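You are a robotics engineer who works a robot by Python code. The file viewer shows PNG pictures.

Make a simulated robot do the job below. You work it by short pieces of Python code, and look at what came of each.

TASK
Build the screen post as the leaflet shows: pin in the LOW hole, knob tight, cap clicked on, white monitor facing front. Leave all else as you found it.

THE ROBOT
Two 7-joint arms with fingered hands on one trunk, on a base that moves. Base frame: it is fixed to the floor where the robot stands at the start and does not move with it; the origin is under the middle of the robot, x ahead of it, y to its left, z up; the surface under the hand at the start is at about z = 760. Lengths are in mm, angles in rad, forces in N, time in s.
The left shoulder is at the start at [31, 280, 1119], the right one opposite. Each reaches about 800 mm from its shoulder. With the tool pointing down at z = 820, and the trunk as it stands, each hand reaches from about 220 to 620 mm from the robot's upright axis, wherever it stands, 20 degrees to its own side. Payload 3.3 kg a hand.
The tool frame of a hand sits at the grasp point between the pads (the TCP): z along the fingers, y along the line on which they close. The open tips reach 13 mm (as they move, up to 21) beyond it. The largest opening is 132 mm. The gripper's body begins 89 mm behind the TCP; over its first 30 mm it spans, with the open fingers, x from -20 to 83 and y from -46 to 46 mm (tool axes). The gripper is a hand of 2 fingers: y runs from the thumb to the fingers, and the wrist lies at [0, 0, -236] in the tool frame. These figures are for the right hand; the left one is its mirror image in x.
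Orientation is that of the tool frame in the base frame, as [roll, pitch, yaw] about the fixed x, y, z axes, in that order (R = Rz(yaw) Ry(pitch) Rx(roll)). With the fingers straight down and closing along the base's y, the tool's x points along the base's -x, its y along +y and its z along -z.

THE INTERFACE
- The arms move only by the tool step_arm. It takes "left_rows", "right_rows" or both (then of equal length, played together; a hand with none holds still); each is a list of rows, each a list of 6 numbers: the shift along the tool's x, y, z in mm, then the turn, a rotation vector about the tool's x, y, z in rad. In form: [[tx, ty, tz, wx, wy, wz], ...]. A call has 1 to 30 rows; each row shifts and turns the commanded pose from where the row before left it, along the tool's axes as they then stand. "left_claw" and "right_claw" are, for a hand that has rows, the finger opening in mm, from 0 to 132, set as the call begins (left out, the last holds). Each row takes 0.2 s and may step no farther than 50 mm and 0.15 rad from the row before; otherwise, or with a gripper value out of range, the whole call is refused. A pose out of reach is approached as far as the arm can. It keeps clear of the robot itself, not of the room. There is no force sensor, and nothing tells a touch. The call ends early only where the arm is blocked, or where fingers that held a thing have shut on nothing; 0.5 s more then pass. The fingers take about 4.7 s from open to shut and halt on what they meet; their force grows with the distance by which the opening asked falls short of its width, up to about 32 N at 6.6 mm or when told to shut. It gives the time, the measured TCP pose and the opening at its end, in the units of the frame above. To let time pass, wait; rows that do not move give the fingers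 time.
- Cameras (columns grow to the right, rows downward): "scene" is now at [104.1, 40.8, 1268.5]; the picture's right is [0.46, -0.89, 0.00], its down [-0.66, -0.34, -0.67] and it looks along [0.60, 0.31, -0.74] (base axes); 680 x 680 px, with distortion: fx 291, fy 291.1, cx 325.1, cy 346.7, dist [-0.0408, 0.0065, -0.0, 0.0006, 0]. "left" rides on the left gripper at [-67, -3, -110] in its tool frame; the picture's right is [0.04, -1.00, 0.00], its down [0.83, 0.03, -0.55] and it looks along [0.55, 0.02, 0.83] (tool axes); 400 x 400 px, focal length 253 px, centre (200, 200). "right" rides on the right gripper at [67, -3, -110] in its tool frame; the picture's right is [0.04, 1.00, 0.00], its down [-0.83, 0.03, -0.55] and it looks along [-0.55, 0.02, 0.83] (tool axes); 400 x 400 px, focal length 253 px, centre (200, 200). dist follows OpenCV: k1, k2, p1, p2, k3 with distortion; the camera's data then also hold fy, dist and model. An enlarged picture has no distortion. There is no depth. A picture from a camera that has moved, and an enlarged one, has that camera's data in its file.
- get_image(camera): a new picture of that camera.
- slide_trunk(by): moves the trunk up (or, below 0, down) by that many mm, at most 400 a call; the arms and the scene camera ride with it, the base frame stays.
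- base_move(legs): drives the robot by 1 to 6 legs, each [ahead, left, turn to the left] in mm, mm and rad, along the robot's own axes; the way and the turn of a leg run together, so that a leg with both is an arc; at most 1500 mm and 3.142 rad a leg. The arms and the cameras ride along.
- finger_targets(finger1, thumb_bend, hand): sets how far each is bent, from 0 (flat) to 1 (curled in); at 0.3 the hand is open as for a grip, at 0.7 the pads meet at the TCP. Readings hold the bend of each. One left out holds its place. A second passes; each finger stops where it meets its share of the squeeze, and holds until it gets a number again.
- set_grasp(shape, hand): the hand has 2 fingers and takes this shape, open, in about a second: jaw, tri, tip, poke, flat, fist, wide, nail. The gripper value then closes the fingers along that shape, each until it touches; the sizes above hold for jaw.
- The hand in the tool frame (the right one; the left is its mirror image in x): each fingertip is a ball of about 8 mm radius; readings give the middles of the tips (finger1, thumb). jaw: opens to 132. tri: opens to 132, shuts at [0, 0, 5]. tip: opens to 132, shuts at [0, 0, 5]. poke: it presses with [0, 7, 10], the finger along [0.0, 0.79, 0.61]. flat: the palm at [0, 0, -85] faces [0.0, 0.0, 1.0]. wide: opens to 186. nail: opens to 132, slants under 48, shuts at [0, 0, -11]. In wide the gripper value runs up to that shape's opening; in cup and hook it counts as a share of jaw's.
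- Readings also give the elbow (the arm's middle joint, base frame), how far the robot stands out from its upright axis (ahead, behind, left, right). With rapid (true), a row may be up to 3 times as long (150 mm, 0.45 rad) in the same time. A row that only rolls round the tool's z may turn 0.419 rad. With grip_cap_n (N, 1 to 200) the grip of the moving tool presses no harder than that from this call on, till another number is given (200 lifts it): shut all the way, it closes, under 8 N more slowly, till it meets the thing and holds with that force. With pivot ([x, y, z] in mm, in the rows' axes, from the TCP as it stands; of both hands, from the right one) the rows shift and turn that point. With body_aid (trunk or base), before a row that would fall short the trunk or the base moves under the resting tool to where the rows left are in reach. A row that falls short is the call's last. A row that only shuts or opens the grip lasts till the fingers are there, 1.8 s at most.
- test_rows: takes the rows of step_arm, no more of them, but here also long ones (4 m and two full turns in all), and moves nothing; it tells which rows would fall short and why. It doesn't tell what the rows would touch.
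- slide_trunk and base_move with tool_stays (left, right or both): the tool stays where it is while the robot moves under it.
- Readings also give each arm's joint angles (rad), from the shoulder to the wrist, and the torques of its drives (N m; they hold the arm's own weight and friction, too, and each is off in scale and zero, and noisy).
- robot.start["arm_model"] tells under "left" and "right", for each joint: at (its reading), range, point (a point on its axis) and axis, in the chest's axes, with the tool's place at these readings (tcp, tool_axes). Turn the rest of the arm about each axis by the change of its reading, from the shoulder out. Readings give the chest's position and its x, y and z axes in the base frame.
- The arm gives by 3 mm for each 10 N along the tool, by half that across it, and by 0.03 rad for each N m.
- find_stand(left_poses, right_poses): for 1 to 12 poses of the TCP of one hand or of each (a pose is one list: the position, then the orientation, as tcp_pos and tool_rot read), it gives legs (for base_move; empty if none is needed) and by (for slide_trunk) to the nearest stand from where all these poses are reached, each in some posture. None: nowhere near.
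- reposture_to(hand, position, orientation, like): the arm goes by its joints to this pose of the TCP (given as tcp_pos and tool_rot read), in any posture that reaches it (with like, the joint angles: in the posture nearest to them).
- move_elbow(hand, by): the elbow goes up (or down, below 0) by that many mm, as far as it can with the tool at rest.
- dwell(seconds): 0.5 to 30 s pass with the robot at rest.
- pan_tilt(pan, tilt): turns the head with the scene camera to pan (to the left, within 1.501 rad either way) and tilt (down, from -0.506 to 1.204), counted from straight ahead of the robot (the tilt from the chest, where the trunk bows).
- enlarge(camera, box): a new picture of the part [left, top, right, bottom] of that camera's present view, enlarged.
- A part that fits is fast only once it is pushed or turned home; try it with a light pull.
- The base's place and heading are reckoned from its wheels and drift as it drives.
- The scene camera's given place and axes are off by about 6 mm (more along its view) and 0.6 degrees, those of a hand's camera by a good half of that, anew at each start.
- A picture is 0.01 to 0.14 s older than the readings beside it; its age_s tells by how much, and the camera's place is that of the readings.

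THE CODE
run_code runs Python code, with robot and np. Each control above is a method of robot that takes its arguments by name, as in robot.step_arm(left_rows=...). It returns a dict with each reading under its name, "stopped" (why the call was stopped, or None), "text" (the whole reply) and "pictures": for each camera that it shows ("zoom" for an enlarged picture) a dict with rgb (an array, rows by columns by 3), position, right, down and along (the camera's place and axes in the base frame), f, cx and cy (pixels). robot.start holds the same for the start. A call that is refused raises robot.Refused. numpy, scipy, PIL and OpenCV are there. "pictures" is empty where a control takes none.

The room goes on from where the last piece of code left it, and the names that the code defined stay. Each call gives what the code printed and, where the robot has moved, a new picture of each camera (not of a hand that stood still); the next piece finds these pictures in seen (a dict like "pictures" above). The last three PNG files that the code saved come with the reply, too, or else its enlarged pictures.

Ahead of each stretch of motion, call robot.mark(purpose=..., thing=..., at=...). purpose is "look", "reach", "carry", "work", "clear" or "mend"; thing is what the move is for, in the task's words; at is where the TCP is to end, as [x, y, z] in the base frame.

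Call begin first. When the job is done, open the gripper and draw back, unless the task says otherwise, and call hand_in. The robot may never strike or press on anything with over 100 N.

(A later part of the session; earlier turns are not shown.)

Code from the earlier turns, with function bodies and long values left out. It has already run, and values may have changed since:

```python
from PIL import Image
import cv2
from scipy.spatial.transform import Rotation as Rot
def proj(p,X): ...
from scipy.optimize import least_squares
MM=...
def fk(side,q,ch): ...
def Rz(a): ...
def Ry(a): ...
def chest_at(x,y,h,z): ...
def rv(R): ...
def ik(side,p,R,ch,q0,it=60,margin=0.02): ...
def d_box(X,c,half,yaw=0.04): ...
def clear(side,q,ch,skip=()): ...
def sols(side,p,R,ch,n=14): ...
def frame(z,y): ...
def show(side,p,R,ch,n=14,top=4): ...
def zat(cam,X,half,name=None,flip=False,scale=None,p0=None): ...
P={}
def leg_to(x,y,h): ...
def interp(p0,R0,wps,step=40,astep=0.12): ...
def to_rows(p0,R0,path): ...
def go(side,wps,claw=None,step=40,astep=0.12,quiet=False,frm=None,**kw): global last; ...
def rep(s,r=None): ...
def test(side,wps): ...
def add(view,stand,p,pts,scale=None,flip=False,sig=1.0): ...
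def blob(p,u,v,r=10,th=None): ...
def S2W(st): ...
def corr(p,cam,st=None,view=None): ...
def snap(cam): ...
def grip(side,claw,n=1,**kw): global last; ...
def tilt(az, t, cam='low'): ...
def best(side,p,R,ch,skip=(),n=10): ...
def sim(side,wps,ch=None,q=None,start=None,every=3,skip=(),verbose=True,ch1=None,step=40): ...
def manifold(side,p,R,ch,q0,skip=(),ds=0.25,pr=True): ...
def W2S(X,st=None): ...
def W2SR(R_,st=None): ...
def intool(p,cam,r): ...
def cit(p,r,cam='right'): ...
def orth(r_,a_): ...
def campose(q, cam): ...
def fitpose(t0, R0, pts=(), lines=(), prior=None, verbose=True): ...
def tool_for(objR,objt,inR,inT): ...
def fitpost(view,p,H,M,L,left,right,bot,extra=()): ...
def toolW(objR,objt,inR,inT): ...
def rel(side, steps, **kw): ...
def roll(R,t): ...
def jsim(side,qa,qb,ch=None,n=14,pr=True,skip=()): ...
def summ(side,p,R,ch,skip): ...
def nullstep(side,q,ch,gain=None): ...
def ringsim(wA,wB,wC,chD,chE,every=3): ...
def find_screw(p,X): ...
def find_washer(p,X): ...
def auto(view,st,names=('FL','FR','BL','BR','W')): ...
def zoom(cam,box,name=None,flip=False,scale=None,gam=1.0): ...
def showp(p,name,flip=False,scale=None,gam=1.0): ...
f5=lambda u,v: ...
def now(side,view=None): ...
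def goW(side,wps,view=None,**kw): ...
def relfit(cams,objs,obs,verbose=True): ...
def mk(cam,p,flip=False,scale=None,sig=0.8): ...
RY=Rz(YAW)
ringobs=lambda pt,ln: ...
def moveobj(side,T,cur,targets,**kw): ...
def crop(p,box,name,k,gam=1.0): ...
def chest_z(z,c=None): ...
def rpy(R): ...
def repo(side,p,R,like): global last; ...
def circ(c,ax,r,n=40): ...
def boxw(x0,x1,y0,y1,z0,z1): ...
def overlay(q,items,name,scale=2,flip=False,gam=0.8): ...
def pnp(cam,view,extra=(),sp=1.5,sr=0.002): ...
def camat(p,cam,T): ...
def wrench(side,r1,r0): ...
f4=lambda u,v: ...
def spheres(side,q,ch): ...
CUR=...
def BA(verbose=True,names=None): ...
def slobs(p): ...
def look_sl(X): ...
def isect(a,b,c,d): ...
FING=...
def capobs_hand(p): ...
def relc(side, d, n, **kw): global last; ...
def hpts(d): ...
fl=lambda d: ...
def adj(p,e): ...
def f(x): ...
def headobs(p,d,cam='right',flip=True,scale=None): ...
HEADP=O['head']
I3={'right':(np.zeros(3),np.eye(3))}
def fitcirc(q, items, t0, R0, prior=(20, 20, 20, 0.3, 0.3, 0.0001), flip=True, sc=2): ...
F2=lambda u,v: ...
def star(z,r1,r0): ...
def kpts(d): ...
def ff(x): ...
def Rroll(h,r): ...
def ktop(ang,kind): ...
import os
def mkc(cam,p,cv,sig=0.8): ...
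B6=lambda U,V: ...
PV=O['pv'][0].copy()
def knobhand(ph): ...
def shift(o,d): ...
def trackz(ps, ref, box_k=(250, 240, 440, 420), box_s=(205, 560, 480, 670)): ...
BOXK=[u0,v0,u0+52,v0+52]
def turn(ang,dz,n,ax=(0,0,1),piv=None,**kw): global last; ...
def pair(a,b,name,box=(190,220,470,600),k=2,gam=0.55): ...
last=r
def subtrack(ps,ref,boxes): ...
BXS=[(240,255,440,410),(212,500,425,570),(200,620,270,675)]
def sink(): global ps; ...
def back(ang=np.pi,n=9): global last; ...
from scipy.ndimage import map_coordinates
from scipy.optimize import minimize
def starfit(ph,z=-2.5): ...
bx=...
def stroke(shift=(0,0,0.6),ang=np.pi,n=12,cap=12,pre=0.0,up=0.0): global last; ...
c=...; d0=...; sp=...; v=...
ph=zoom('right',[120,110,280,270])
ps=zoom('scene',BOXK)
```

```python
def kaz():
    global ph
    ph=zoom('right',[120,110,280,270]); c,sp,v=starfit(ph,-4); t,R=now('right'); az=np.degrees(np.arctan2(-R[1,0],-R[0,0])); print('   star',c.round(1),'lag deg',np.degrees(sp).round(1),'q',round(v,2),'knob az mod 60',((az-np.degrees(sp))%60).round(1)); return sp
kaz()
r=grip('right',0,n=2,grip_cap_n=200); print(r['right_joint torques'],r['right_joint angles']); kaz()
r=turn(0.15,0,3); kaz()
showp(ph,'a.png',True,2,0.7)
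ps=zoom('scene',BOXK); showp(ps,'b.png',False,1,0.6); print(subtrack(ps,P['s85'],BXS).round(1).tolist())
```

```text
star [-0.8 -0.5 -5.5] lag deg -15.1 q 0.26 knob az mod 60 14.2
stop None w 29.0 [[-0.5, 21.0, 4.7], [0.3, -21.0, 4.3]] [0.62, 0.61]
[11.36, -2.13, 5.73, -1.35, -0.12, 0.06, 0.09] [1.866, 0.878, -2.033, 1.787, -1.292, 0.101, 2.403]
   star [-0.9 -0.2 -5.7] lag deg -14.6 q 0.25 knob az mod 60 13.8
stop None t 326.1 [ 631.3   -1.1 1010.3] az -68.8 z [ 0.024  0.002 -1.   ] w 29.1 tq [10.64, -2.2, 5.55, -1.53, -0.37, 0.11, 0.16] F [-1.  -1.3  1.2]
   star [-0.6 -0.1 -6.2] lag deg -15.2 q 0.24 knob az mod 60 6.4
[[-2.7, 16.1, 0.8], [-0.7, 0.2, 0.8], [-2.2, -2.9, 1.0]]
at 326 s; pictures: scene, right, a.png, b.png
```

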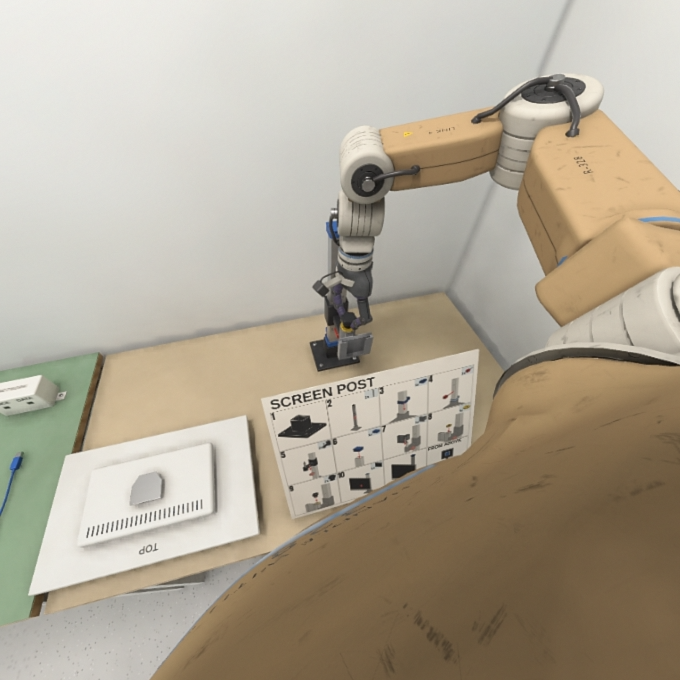

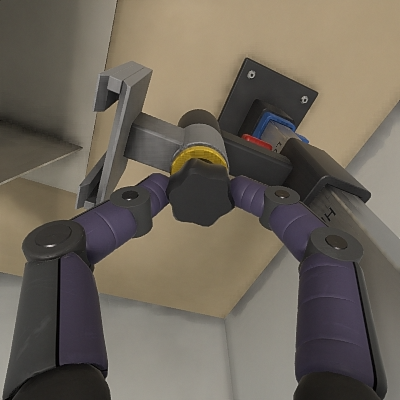

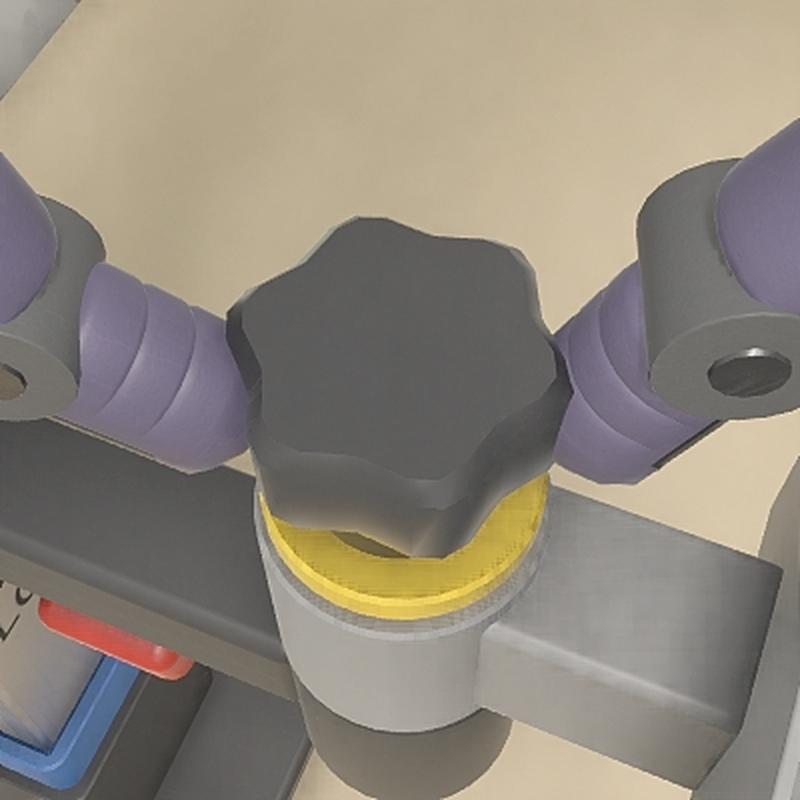

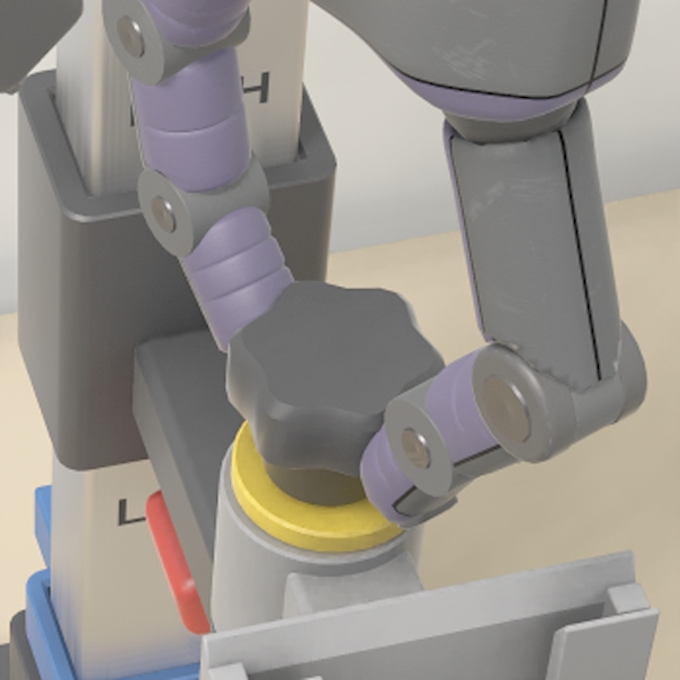

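```python
r=turn(0.27,0,5); kaz(); print(r['right_joint angles'])
showp(ph,'a.png',True,2,0.7)
ps=zoom('scene',BOXK); showp(ps,'b.png',False,1,0.6); print(subtrack(ps,P['s85'],BXS).round(1).tolist())
```

```text
stop None t 327.3 [ 630.8   -0.7 1009.9] az -83.8 z [ 0.026  0.001 -1.   ] w 29.5 tq [10.13, -0.86, 5.08, -1.2, -0.52, 0.33, 0.77] F [-1.9 -1.6  0.3]
   star [-0.1  0.2 -6.2] lag deg -23.0 q 0.26 knob az mod 60 59.2
[1.857, 0.88, -2.019, 1.789, -1.3, 0.098, 2.803]
[[-102.0, -188.3, 0.5], [-5.0, -0.1, 0.7], [-10.4, -5.5, 0.9]]
at 327 s; pictures: scene, right, a.png, b.png
```

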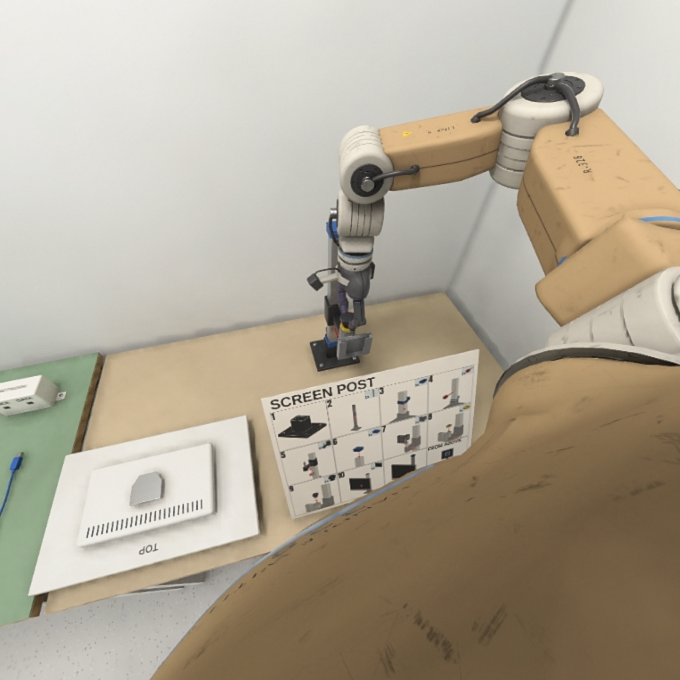

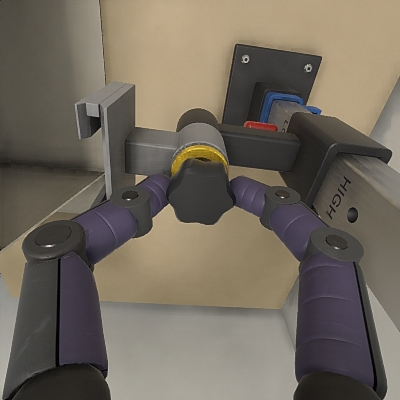

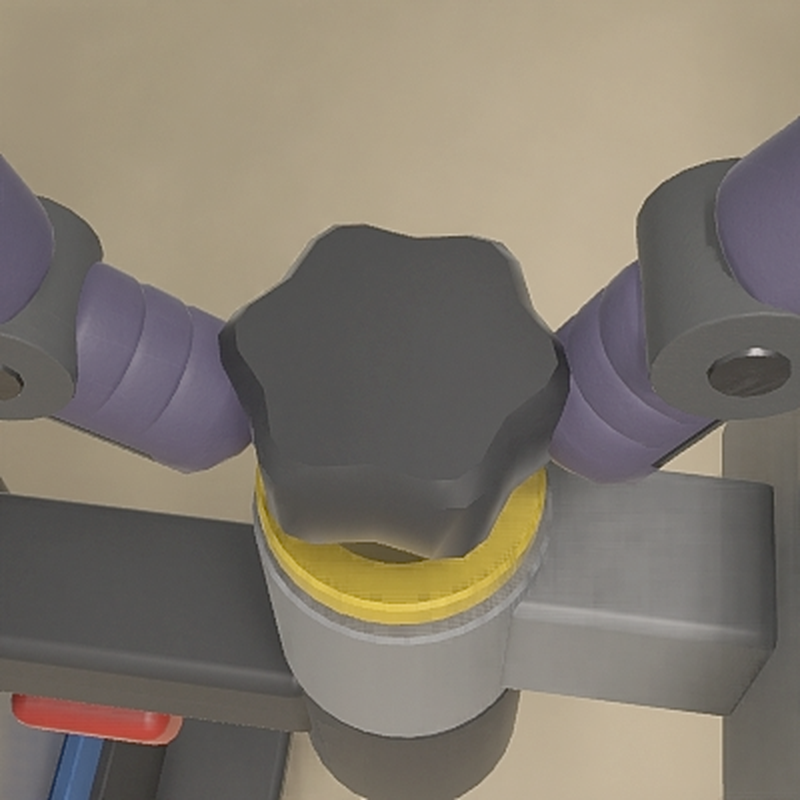

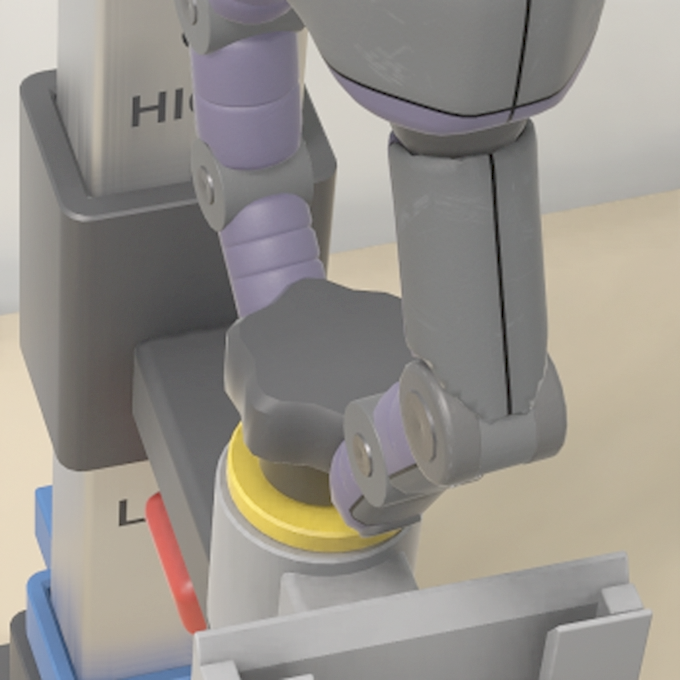

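```python
P['s87']=ps
r=turn(0.08,0,2); kaz(); print(r['right_joint angles'])
ps=zoom('scene',BOXK); pair(P['s87'],ps,'b.png')
```

```text
stop None t 328.0 [ 631.1   -2.1 1009.7] az -88.4 z [ 0.027 -0.001 -1.   ] w 29.5 tq [10.19, -3.24, 6.19, -0.88, 0.18, 0.43, 0.21] F [-1.9  0.8  0.6]
   star [ 1.9  0.  -5.8] lag deg -27.6 q 0.25 knob az mod 60 59.1
[1.85, 0.883, -2.007, 1.787, -1.309, 0.093, 2.882]
at 328 s; pictures: scene, right, b.png
```

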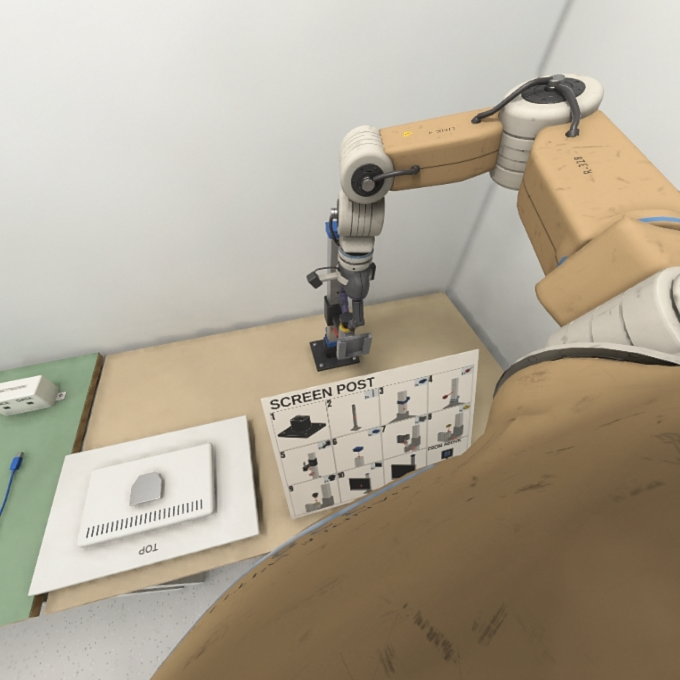

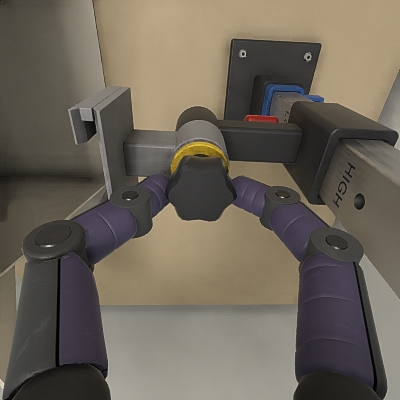

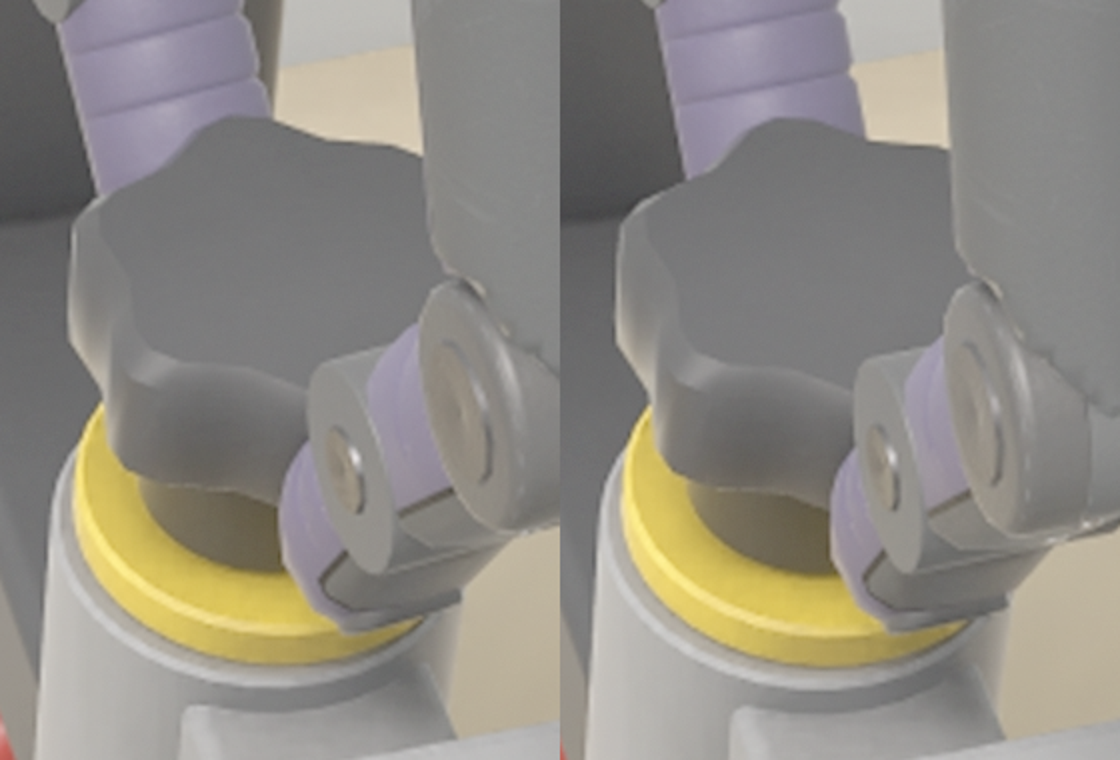

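```python
robot.mark(purpose='clear',thing='knob',at=W2S(PV+[-10,0,70]).round().tolist())
r=grip('right',45)
auto('s88',CUR); auto('r88',CUR,('FL','FR','BL','BR')); os.remove('z.png')
P['r88']=zoom('right',[60,40,340,320],'a.png',True,2)
P['s88_mon']=zoom('scene',[20,385,270,635],'b.png')
P['s88_plate']=zoom('scene',[120,462,172,514],'c.png')
```

```text
stop None w 45.7 [[0.0, 31.1, 5.3], [0.3, -31.3, 5.4]] [0.56, 0.56]
s88 found (mm off) {'FL': array([ 0.5, -0.2]), 'FR': array([0.7, 0. ]), 'BL': array([ 0.7, -0.2])}
r88 found (mm off) {'FL': array([-1.7, -1.1]), 'BL': array([-1.4, -1.1])}
at 329 s; pictures: scene, right, a.png, b.png, c.png
```

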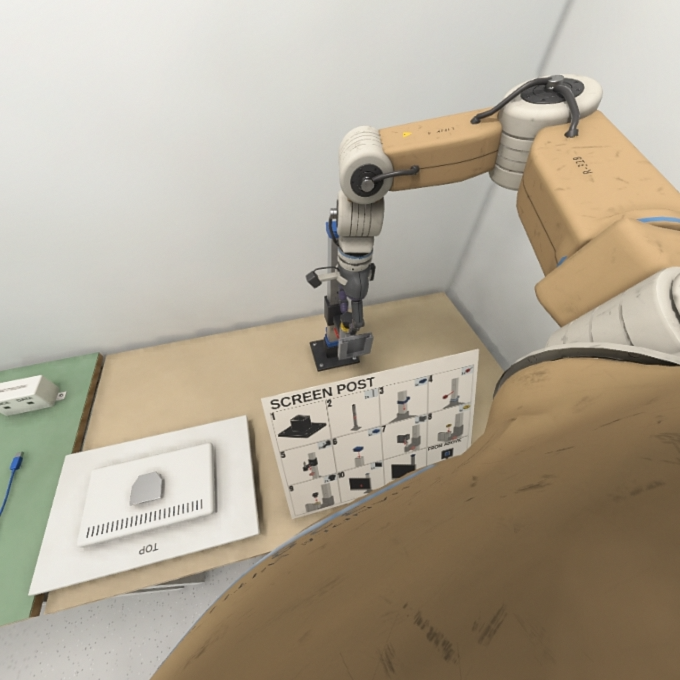

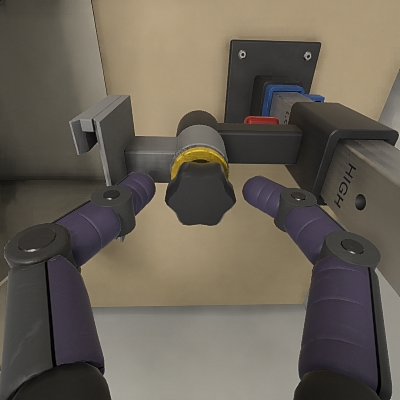

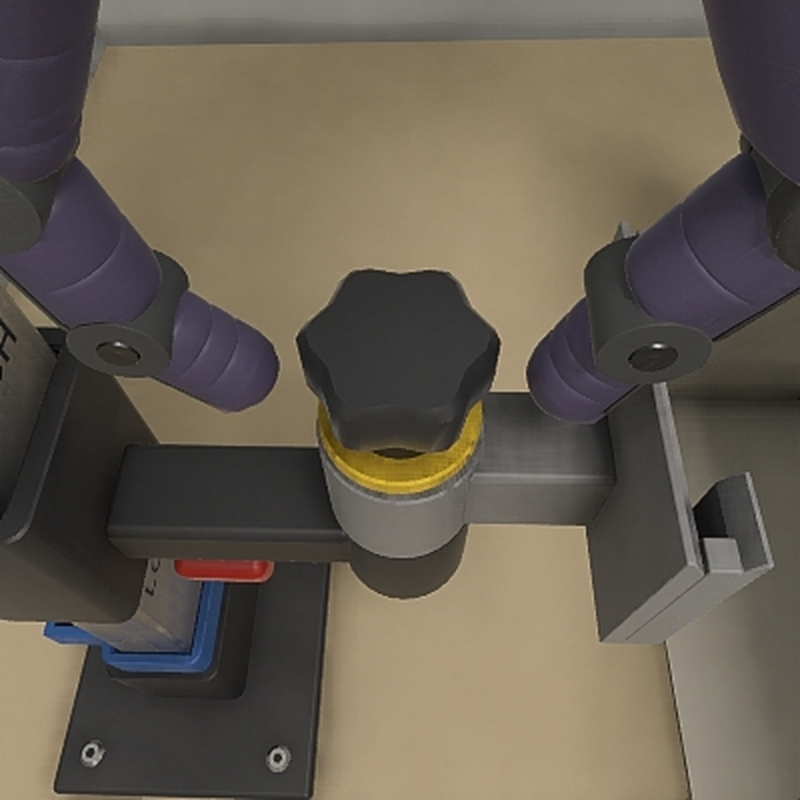

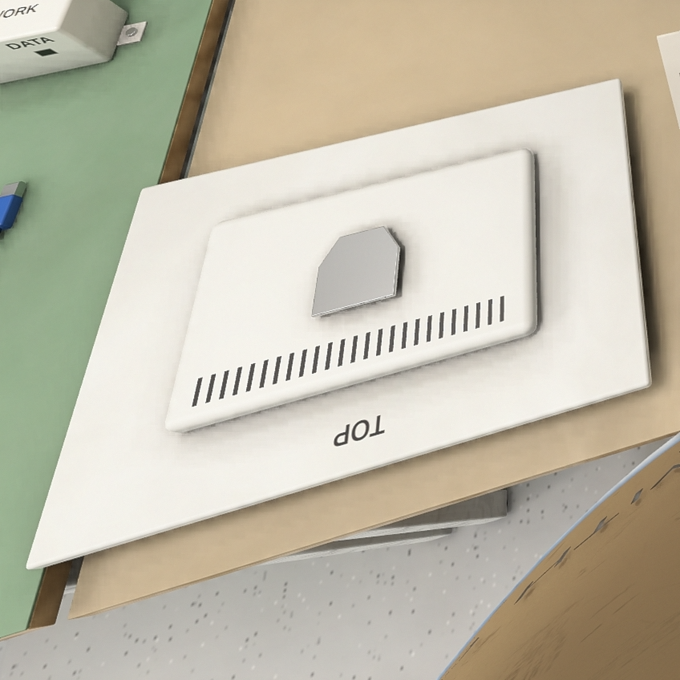

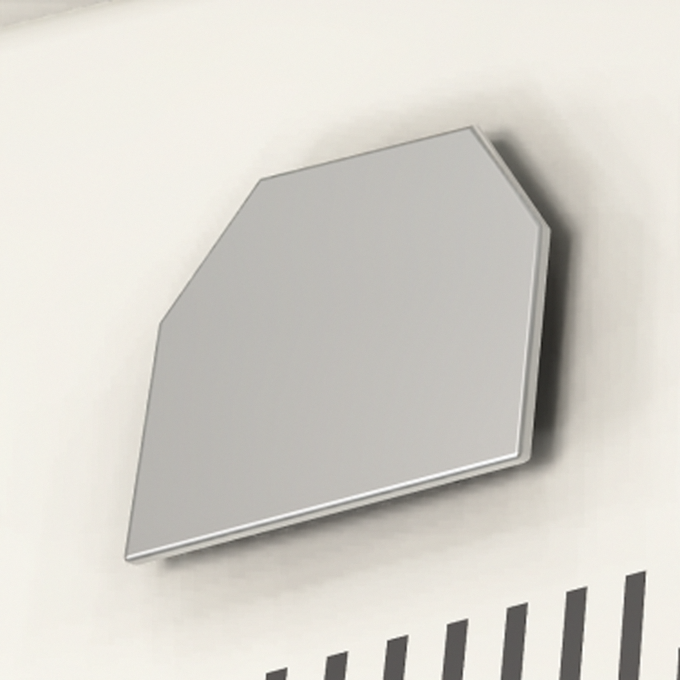

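```python
def grid(ks,name,flip=(),S=680,gam=1.0,cols=2):
    ims=[]
    for k in ks:
        im=P[k]['rgb']; im=im[::-1,::-1] if k in flip else im
        ims.append(cv2.resize(np.ascontiguousarray((255*(im/255.)**gam).astype(np.uint8)),(S,S),interpolation=cv2.INTER_CUBIC)); print(k,P[k]['position'],P[k]['rgb'].shape)
    Image.fromarray(np.vstack([np.hstack(ims[i:i+cols]) for i in range(0,len(ims),cols)])).save(name)
grid(['r3_mon','r3_plate'],'a.png',S=800); grid(['r4_mon','r5_mon'],'b.png',S=800); grid(['s3_mon','s3_plate','s2_mon','r9_mon'],'c.png')
```

```text
r3_mon [ 205.   196.1 1356.3] (400, 400, 3)
r3_plate [ 205.   196.1 1356.3] (400, 400, 3)
r4_mon [ 768.6 -101.2 1255.6] (400, 400, 3)
r5_mon [ 766.  -103.6 1033.3] (400, 400, 3)
s3_mon [ 190.3   16.5 1564.5] (680, 680, 3)
s3_plate [ 190.3   16.5 1564.5] (680, 680, 3)
s2_mon [  93.7   -4.5 1564.2] (680, 680, 3)
r9_mon [ 772.8  -26.3 1199.4] (400, 400, 3)
at 329 s; pictures: a.png, b.png, c.png
```

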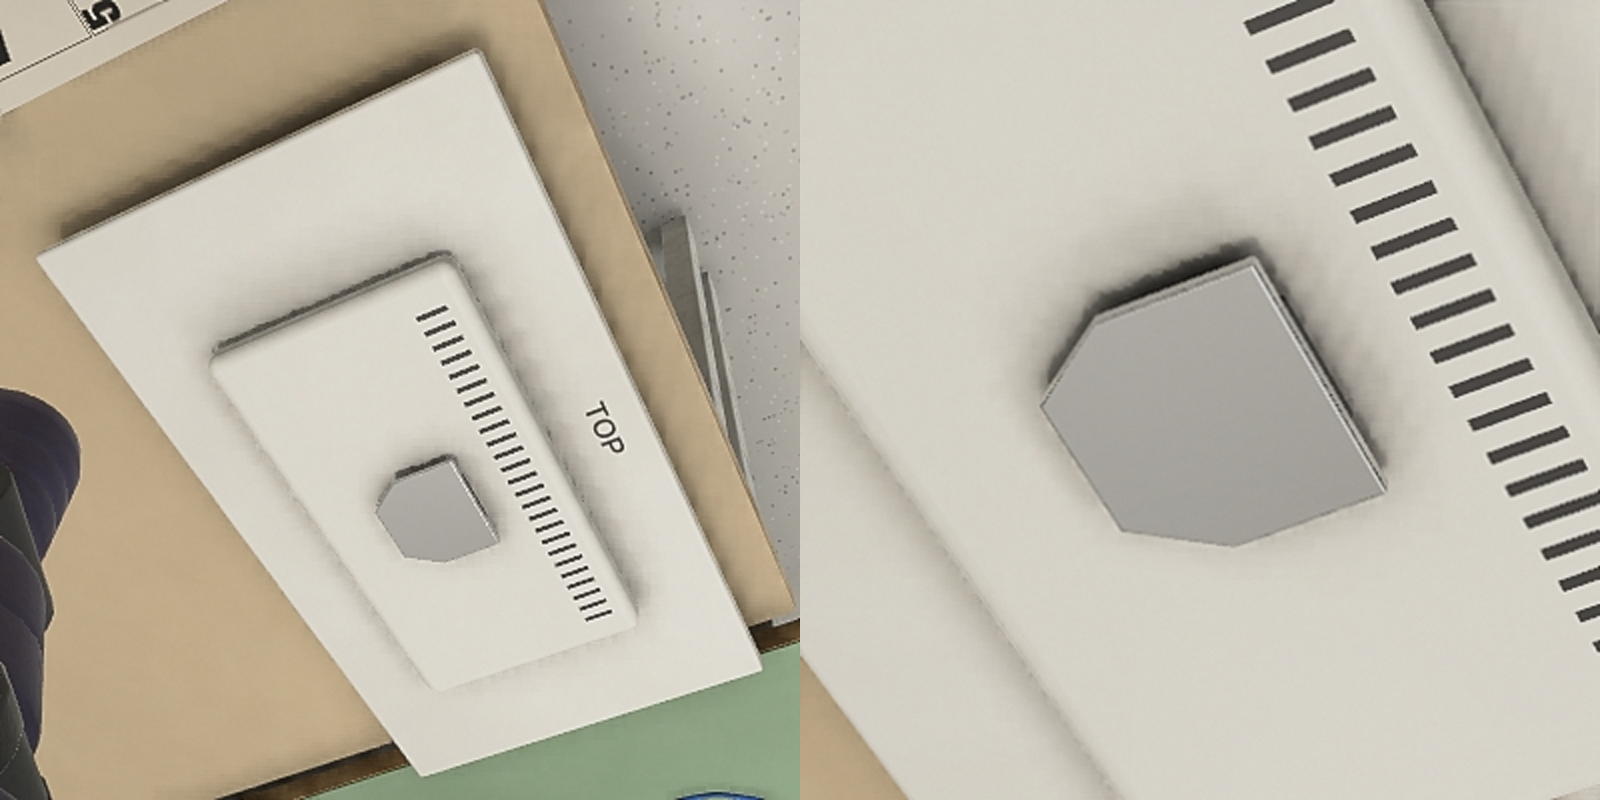

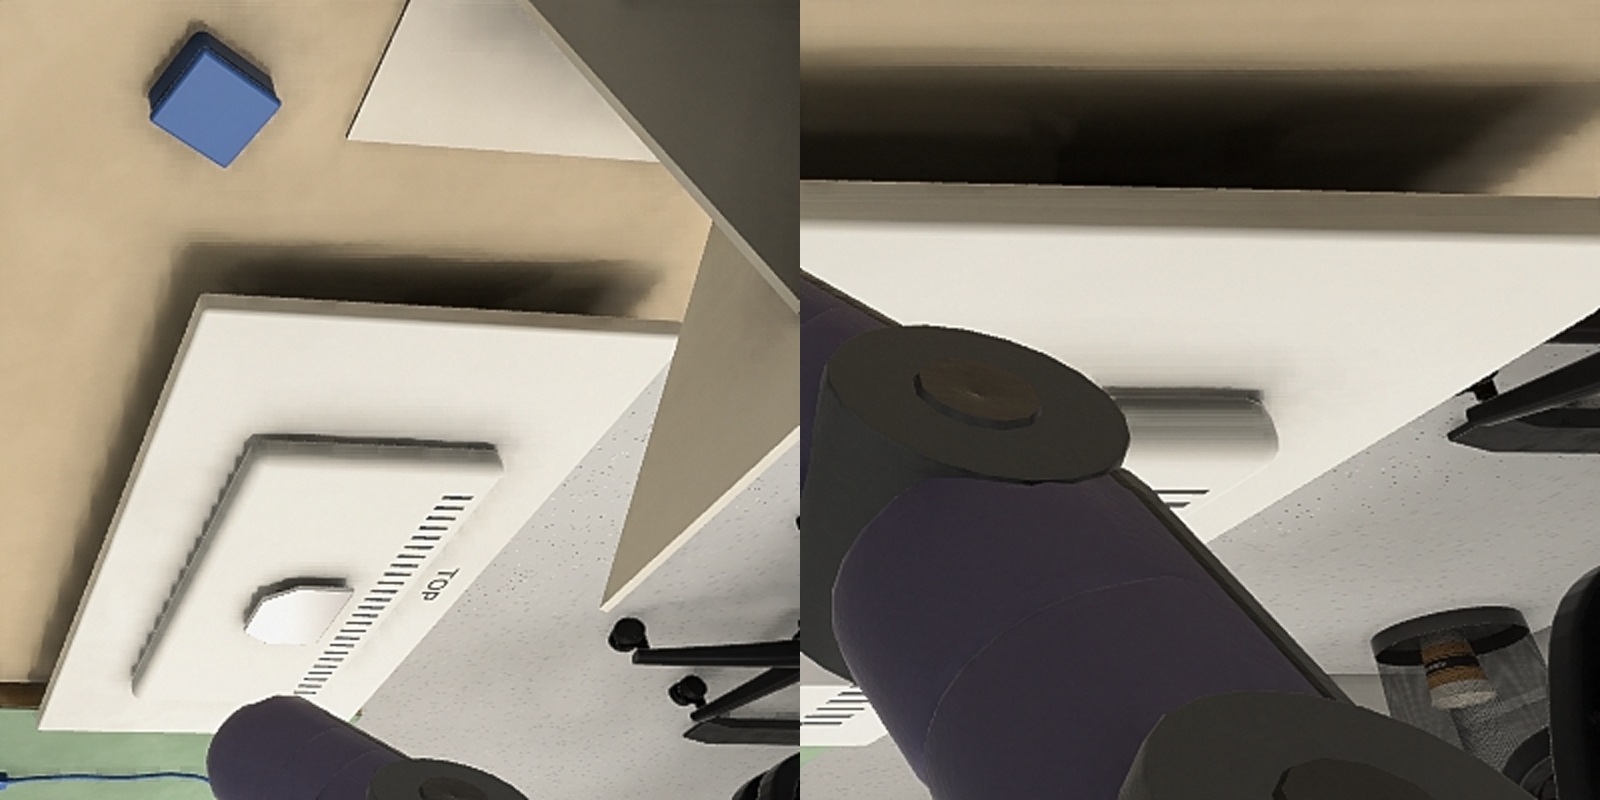

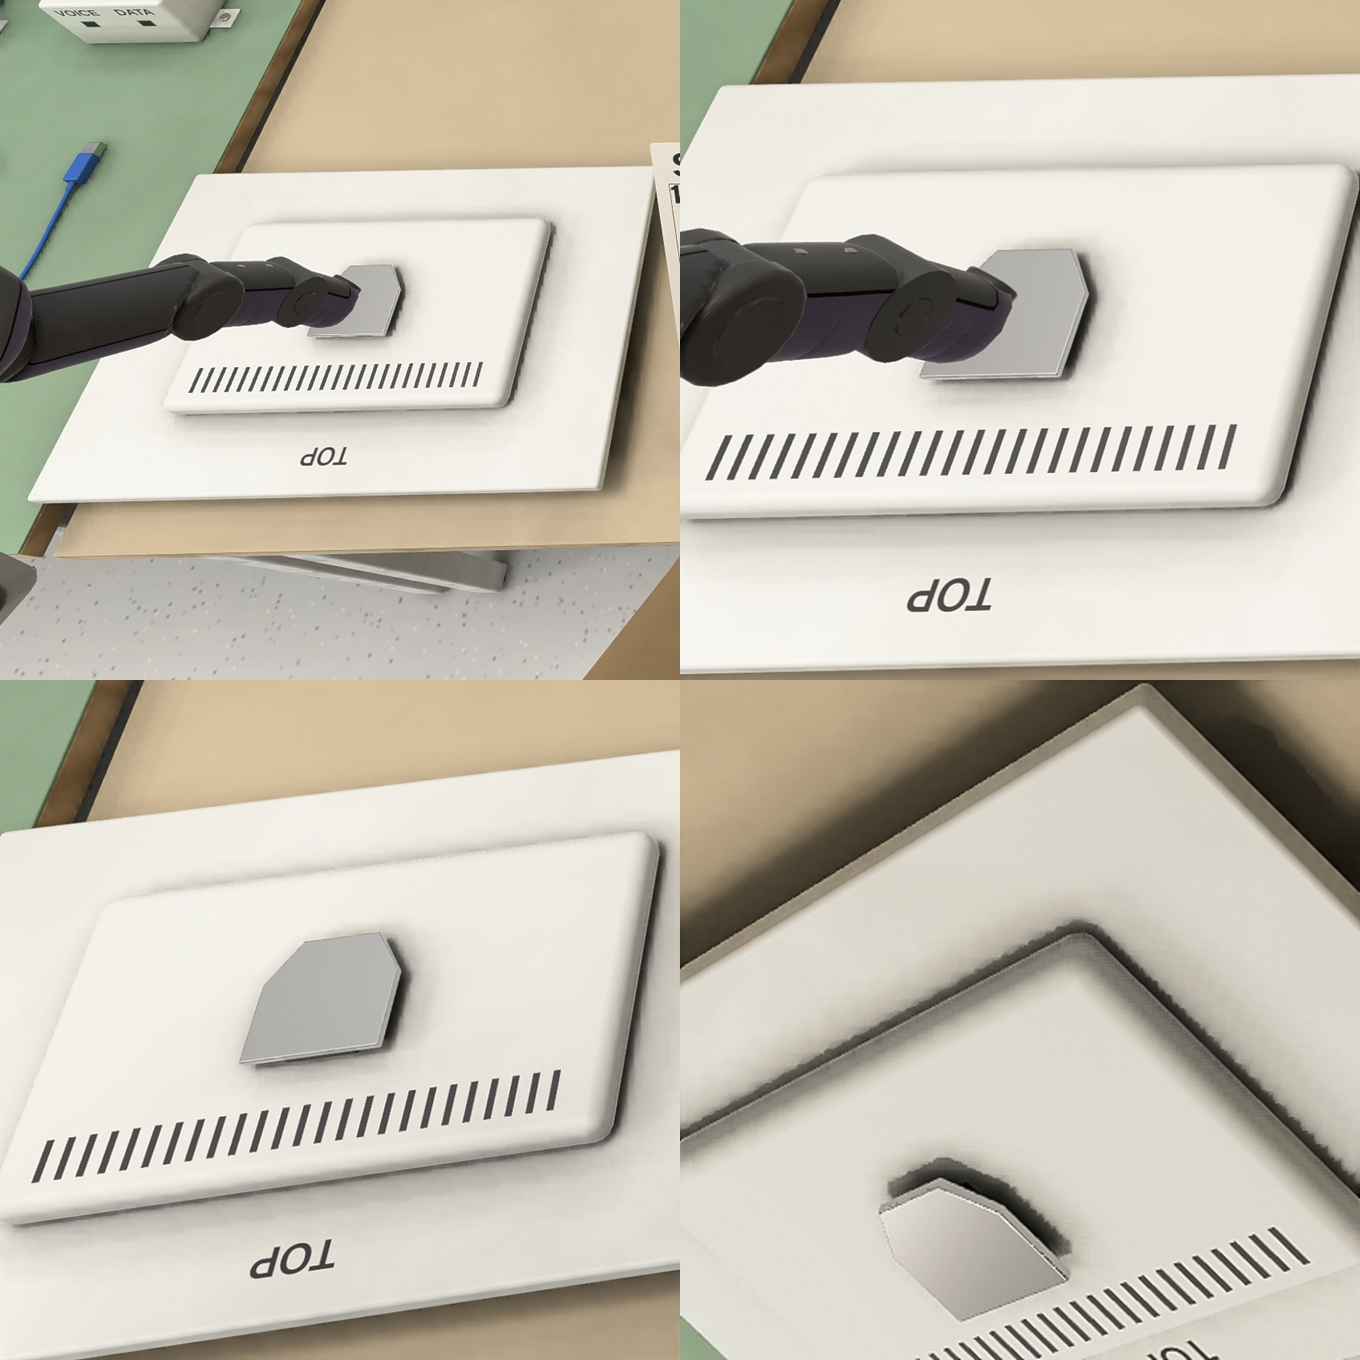

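```python
BA(names=['pv'])
MP0=dict(hw=208,hh=128,th=14,xp=28,pw=30,zt=30,zb=-35,zc=-12,pb=18,xv=16,yv=115,v0=42,v1=62)
def mpts(d):
    o={}
    for s,n in((1,'+'),(-1,'-')):
        o['T'+n]=(0,s*d['hw'],d['hh']); o['B'+n]=(0,s*d['hw'],-d['hh']); o['Tf'+n]=(-d['th'],s*d['hw'],d['hh']); o['Bf'+n]=(-d['th'],s*d['hw'],-d['hh'])
        o['pt'+n]=(d['xp'],s*d['pw'],d['zt']); o['pc'+n]=(d['xp'],s*d['pw'],d['zc']); o['pb'+n]=(d['xp'],s*d['pb'],d['zb'])
        o['v0'+n]=(d['xv'],s*d['yv'],d['v0']); o['v1'+n]=(d['xv'],s*d['yv'],d['v1'])
    return {k:np.array(v,float) for k,v in o.items()}
sc_=lambda d,s,o=(0,0):{k:((u-o[0])/s,(v-o[1])/s) for k,(u,v) in d.items()}
MV=[('s88',corr(P['s88_mon'],'scene',4,'s88'),{'T+':(26,568),'T-':(647,385),'B-':(618,79),'B+':(142,189),'v0+':(199,378),'v1+':(194,406),'v0-':(502,296),'v1-':(502,322)}),
('s88',corr(P['s88_plate'],'scene',4,'s88'),{'pt+':(126,557),'pt-':(517,454),'pc-':(539,225),'pb-':(471,128),'pb+':(262,181),'pc+':(162,324)}),
('r3',corr(P['r3_mon'],'right',1),sc_({'T-':(479,52),'B-':(37,260),'B+':(421,776),'T+':(762,669),'v0-':(417,319),'v1-':(446,308),'v0+':(586,620),'v1+':(611,612)},2)),
('r3',corr(P['r3_plate'],'right',1),sc_({'pt-':(452,265),'pc-':(296,323),'pb-':(243,406),'pb+':(322,529),'pc+':(433,545),'pt+':(583,491)},2)),
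('r78',corr(P['r78_mon'],'right',4,'r78'),fl({'B-':(477,745),'Bf-':(474,768),'T+':(388,127),'pt-':(350,317),'pc-':(413,339),'pb-':(473,339),'pb+':(507,303),'pc+':(480,277),'pt+':(412,257),'v1-':(188,398),'v0-':(223,410),'v1+':(417,190),'v0+':(445,197)})),
('r4',corr(P['r4_mon'],'right',1,'r4'),sc_({'B-':(204,309),'Bf-':(200,294),'B+':(40,729),'v0-':(444,497),'v1-':(472,498)},2)),
('s3',corr(P['s3_mon'],'scene',1,'s3'),{'T+':(28,500),'T-':(599,487),'B+':(197,175),'v1+':(190,392),'v0+':(200,368),'v1-':(476,386),'v0-':(481,362)}),
('r9',corr(P['r9_mon'],'right',1,'r9'),sc_({'B-':(1141,703),'Bf-':(1145,683),'pb-':(940,1189),'pb+':(881,1213),'pc-':(996,1206),'pt-':(1068,1280),'pt+':(961,1320),'pc+':(893,1257)},1.7,(680,680))),
('s2',corr(P['s2_mon'],'scene',0,'s2'),{'pt+':(240,382),'pt-':(380,363),'pc-':(399,291),'pb-':(378,253),'pb+':(305,262),'pc+':(263,308)})]
ks=list(MP0); vn=sorted({v[0] for v in MV}); RL=Ry(-np.pi/2)
def fm(x,lab=None):
    d=dict(zip(ks,x[:len(ks)])); pp=mpts(d); t=x[len(ks):len(ks)+3]; R=Rot.from_rotvec(x[len(ks)+3:len(ks)+6]).as_matrix()@RL; r=list(x[len(ks)+3:len(ks)+5]/0.003)
    for v,q,ob in MV:
        e=x[len(ks)+6+6*vn.index(v):][:6]; q=adj(q,e)
        for k,uv in ob.items():
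            X=t+R@pp[k]; pxmm=q['f']/((X-q['position'])@q['along']); rr=(proj(q,X)-uv)/np.hypot(0.5,0.3*pxmm); r+=list(rr)
            if lab is not None and np.abs(rr).max()>2: lab.append((v,k,rr.round(1)))
    r+=list(x[len(ks)+6:]/np.tile([1,1,1,.002,.002,.002],len(vn)))
    return np.array(r)
s=least_squares(fm,np.r_[[MP0[k] for k in ks],415,475,800,0,0,0.03,np.zeros(6*len(vn))],loss='soft_l1',f_scale=2,x_scale='jac'); lab=[]; fm(s.x,lab)
sd=np.sqrt(np.diag(np.linalg.pinv(s.jac.T@s.jac)))
MP=dict(zip(ks,s.x[:len(ks)])); print({k:(round(float(v),1),round(float(e),1)) for (k,v),e in zip(MP.items(),sd)},s.x[len(ks):len(ks)+6],sd[len(ks):len(ks)+6],np.sqrt(np.mean(s.fun**2)),lab)
M0=(s.x[len(ks):len(ks)+3].copy(),Rot.from_rotvec(s.x[len(ks)+3:len(ks)+6]).as_matrix()@RL); MPT=mpts(MP)
for k in ('T+','T-','B+','B-'): print(k,M0[0]+M0[1]@MPT[k])
im=P['r5_mon']['rgb'][20:130]; Image.fromarray(np.clip(255*(im/90.)**0.7,0,255).astype(np.uint8)).resize((1600,440),Image.BICUBIC).save('a.png')
for k,p in P.items():
    try:
        X=np.array([430,290,770])
        if (X-p['position'])@p['along']>0:
            u,v=proj(p,X); W=p['rgb'].shape[0]
            if 0<u<W and 0<v<W: print(k,round(u),round(v),p['position'])
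    except Exception as e: pass
```

```text
right [-0.431 -1.764 -0.993  0.002  0.003  0.007]
scene [-0.68  -2.455  1.251  0.     0.002  0.007]
left [ 0.  0.  0. -0.  0.  0.]
{1: array([0., 0., 0.]), 0: array([ 0.139, -8.637, -0.015]), 2: array([ 0.979, -2.104, -0.003]), 3: array([ 1.089, -1.178, -0.002]), 4: array([ 0.962, -2.808, -0.007])}
pv [632.5  -2.  996.9] [0.7 0.7 0.9]
rms 0.4 [('s10', 'kBR', array([-1.1, -2.5]))]
{'hw': (208.4, 0.5), 'hh': (129.0, 0.3), 'th': (10.7, 0.6), 'xp': (32.3, 0.3), 'pw': (29.5, 0.1), 'zt': (24.9, 0.2), 'zb': (-29.5, 0.2), 'zc': (-10.1, 0.2), 'pb': (16.5, 0.1), 'xv': (22.9, 0.4), 'yv': (108.1, 0.3), 'v0': (45.2, 0.2), 'v1': (62.5, 0.3)} [430.043 473.72  801.501   0.003  -0.002   0.02 ] [0.76  1.145 1.271 0.002 0.002 0.001] 1.0832764119066383 [('s88', 'v1-', array([ 0. , -2.1])), ('r78', 'pc-', array([-7.1,  0. ])), ('r78', 'v1+', array([2. , 1.4])), ('r4', 'B+', array([-2.2,  0.2])), ('s3', 'T-', array([-2.5, -0.3])), ('r9', 'pc-', array([3. , 5.4])), ('s2', 'pt-', array([-2.3,  0.9])), ('s2', 'pc-', array([-1.7, -2.4]))]
T+ [296.83  679.48  801.919]
T- [305.343 262.694 800.529]
B+ [554.742 684.747 802.473]
B- [563.255 267.96  801.083]
r2_leaf 385 160 [ 216.5  -10.  1357. ]
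s2_leaf 16 409 [  93.7   -4.5 1564.2]
r3_mon 151 89 [ 205.   196.1 1356.3]
s3_mon 609 319 [ 190.3   16.5 1564.5]
r4_mon 214 159 [ 768.6 -101.2 1255.6]
r5_mon 160 84 [ 766.  -103.6 1033.3]
r78 213 395 [ 664.7  -56.7 1144.4]
r78_mon 293 72 [ 664.7  -56.7 1144.4]
s88_mon 611 227 [ 211.9  149.2 1465.6]
at 329 s; pictures: a.png
```

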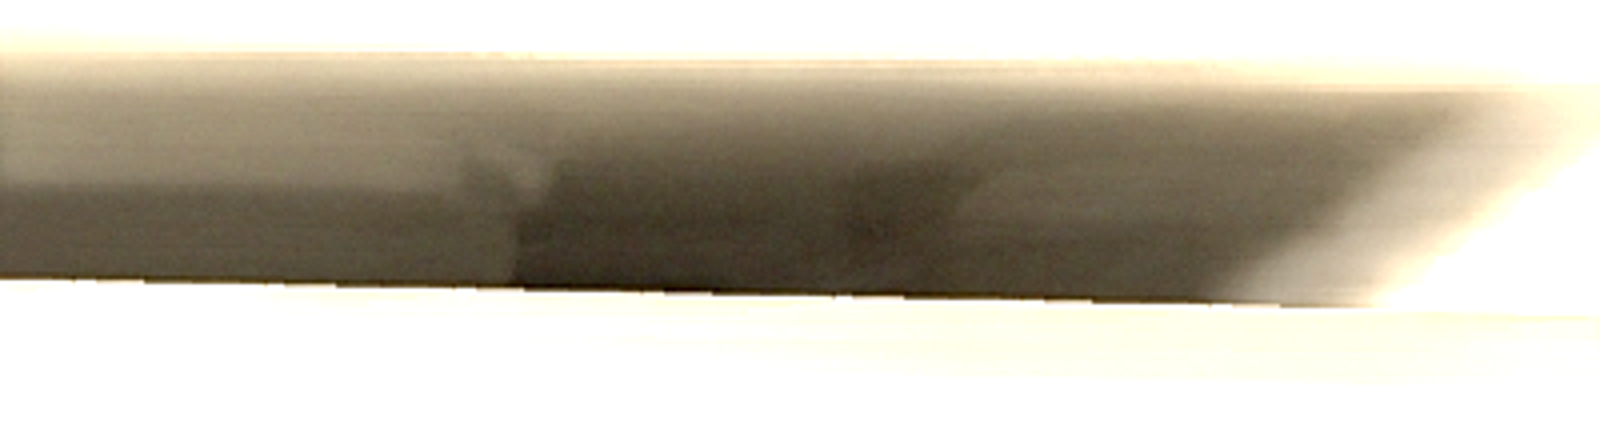

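```python
print(last['left_joint angles'],last['left_tcp_pos'],last['left_tool_rot'],last['robot x, y, heading'],MM['left']['lim'].round(2).tolist())
M0=(np.array([430.0,473.7,802.0]),Rz(0.02)@RL); MYAW=0.02
def monpose(a,d=50):
    # monitor tilted up by a (deg), over a support edge d from its bottom edge
    a=np.radians(a); R=Rz(MYAW)@Ry(-np.pi/2+a); a1=np.arcsin(min(1,30/d))
    s=np.array([-12,0,-129.5+d]); S=M0[0]+M0[1]@s; b=np.array([-12,0,-129.5])
    if a<=a1: return S-R@s,R
    Bw=S+Rz(MYAW)@Ry(-np.pi/2+a1)@(b-s); return Bw-R@b,R
def inhand(phi,sg,depth=20):
    ph_=np.radians(phi); Rin=frame([0,-np.sin(ph_),-np.cos(ph_)],[sg,0,0]); return np.array([-6,0,129.5-depth])-Rin@[0,0,4],Rin
def tool(M,IN): return M[0]+M[1]@IN[0],M[1]@IN[1]
HR=RY@Ry(-0.022); MF=(HEADP[0]+HR@[-50.85-30,0,35],HR); print(MF[0])
def plan(IN):
    w=[tool(monpose(a),IN) for a in (30,45,60,75,90)]; M=monpose(90)
    w+=[tool((M[0]+[0,-30,60],M[1]),IN),tool((np.array([548,250,1050.]),HR),IN),tool((MF[0]+HR@[0,0,70],HR),IN),tool(MF,IN)]
    return (tool(monpose(0),IN)[0],w[0][1]),w
FING[0]=14; lim=MM['left']['lim']; res=[]
for bx,by,hd in ((122,159,0.0),(122,159,-0.15),(110,90,0.1),(100,90,0.0)):
 for cz in (1320,1400):
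  ch=chest_at(bx,by,hd,cz)
  for phi in (0,15,30):
   for sg in (1,):
    IN=inhand(phi,sg); st,w=plan(IN)
    ss=[q for q in sols('left',st[0],st[1],ch,8) if q[2]>-0.6]
    if not ss: print(bx,by,hd,cz,phi,'nostart'); continue
    q=min(ss,key=lambda q:abs(q[2]-0.4))
    for _ in range(10): q,_ok=ik('left',st[0],st[1],ch,nullstep('left',q,ch))
    q1,ok,wc=sim('left',w,ch=ch,q=q,skip=('monitor','table'),verbose=False)
    print(bx,by,hd,cz,phi,q.round(2),ok,wc,q1.round(2),fk('left',q1,ch)[0].round())
```

```text
[2.089, 0.38, 1.356, 1.829, 1.452, 0.459, -2.29] [2.9, 778.0, 1144.0] [-3.139, -0.001, -2.679] [122.2, 158.6, 0.461] [[-1.15, 2.97], [-0.4, 2.57], [-2.57, 2.57], [0.03, 2.51], [-1.47, 1.47], [-2.01, 2.01], [-3.0, 3.0]]
[550.459  -4.725 980.278]
122 159 0.0 1320 0 [-0.88 -0.06  0.18  1.71 -0.18  0.21 -0.02] False (216, 'leaf', 'cam') [-0.68  0.55 -0.09  2.51 -0.   -1.11  0.58] [403. 474. 942.]
122 159 0.0 1320 15 [-0.84  0.16  0.24  1.64 -0.44  0.29  0.13] False (131, 'leaf', 'fing') [ 2.07 -0.4  -1.96  0.82 -1.12  0.78  3.  ] [ 540.   69. 1163.]
122 159 0.0 1320 30 [-0.7   0.76 -0.47  1.5   0.19  0.53  0.68] False (141, 'leaf', 'fing') [-1.15  2.56  1.34  1.76 -0.92  0.47  2.98] [ 534.  259. 1163.]
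122 159 0.0 1400 0 [-0.58 -0.17  0.53  1.18 -0.57  0.39 -0.36] False (202, 'leaf', 'cam') [-0.08 -0.4   0.84  2.24 -1.46 -1.37  0.59] [434. 473. 971.]
122 159 0.0 1400 15 [-0.56  0.42 -0.46  1.14  0.29  0.55  0.53] False (128, 'leaf', 'fing') [ 1.84 -0.4  -1.86  0.86 -1.09  0.47  3.  ] [ 534.   44. 1163.]
122 159 0.0 1400 30 [-0.2   0.38  0.21  0.36 -1.15  0.67 -0.53] False (266, 'leaf', 'fing') [-0.13  0.36  1.04  0.04 -1.45 -0.09 -1.02] [326. 476. 823.]
122 159 -0.15 1320 0 [-0.97 -0.12  0.22  1.69 -0.11  0.33  0.03] False (224, 'leaf', 'cam') [-1.06  0.09  0.15  2.51 -0.   -0.68  0.25] [383. 473. 932.]
122 159 -0.15 1320 15 nostart
122 159 -0.15 1320 30 [-0.84  0.26  0.37  1.41 -0.73  0.54  0.1 ] False (133, 'leaf', 'fing') [ 1.61  0.6  -1.16  1.79 -1.46  0.21  3.  ] [ 541.  216. 1163.]
122 159 -0.15 1400 0 [-0.73  0.01  0.03  1.2   0.14  0.56  0.17] False (143, 'leaf', 'fing') [ 1.81  0.37 -1.75  1.64 -1.46  0.22  3.  ] [ 546.  283. 1146.]
122 159 -0.15 1400 15 [-0.69  0.13  0.21  1.09 -0.38  0.64  0.02] False (140, 'leaf', 'fing') [ 1.64  0.53 -1.43  1.76 -1.46  0.12  3.  ] [ 540.  251. 1163.]
122 159 -0.15 1400 30 [-0.5   0.35  0.12  0.74 -0.74  0.84 -0.12] True (69, 'leaf', 'fing') [ 1.37 -0.11 -1.39  1.02 -1.13 -0.12  2.76] [ 542.   -3. 1093.]
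110 90 0.1 1320 0 [-0.72  0.04  0.38  1.65 -0.44  0.12  0.03] False (127, 'leaf', 'fing') [ 2.22 -0.4  -2.24  0.99 -0.99  0.96  3.  ] [ 533.  113. 1162.]
110 90 0.1 1320 15 [-0.65  0.27  0.4   1.49 -0.71  0.25  0.13] False (129, 'leaf', 'fing') [ 2.09 -0.4  -2.05  0.85 -0.98  0.86  3.  ] [ 537.   37. 1163.]
110 90 0.1 1320 30 [-0.46  0.49  0.33  1.16 -1.02  0.44  0.06] True (69, 'leaf', 'fing') [ 1.7  -0.27 -1.66  0.86 -1.06  0.39  2.76] [ 542.   -3. 1093.]
110 90 0.1 1400 0 [-0.53  0.18  0.11  1.18 -0.19  0.41  0.07] False (129, 'leaf', 'fing') [ 2.02 -0.4  -2.21  1.   -1.01  0.75  3.  ] [ 534.  113. 1164.]
110 90 0.1 1400 15 [-0.39  0.33  0.23  0.9  -0.7   0.51 -0.09] False (130, 'leaf', 'fing') [ 1.91 -0.4  -2.06  0.88 -0.93  0.68  3.  ] [ 538.   35. 1163.]
110 90 0.1 1400 30 [ 0.02  0.53 -0.48  0.3  -0.68  1.07  0.06] False (264, 'leaf', 'fing') [ 0.06  0.54  0.63  0.04 -1.46  0.11 -0.78] [337. 477. 854.]
100 90 0.0 1320 0 [-0.75 -0.05  0.5   1.65 -0.49  0.15 -0.  ] False (126, 'leaf', 'fing') [ 2.18 -0.4  -2.23  0.92 -1.07  0.95  3.  ] [ 533.   79. 1162.]
100 90 0.0 1320 15 [-0.74  0.26  0.39  1.51 -0.59  0.32  0.19] False (128, 'leaf', 'fing') [ 2.06 -0.4  -2.03  0.78 -1.05  0.83  3.  ] [ 536.    3. 1162.]
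100 90 0.0 1320 30 nostart
100 90 0.0 1400 0 [-0.55  0.05  0.4   1.15 -0.42  0.41 -0.1 ] False (128, 'leaf', 'fing') [ 1.98 -0.4  -2.19  0.92 -1.08  0.74  3.  ] [ 534.   76. 1163.]
100 90 0.0 1400 15 [2.81 2.54 2.2  0.88 0.75 0.53 1.09] False (246, 'leaf', 'cam') [ 2.96  1.74  2.56  2.04 -0.29 -0.32  1.62] [424. 477. 973.]
100 90 0.0 1400 30 [ 0.27  0.18  2.39  0.66 -0.09 -1.68 -2.41] False (233, 'strut', 'upper') [ 0.56 -0.05  2.16  1.38  0.22 -2.   -2.52] [355. 471. 879.]
at 329 s; pictures: none, as the robot has not moved
```

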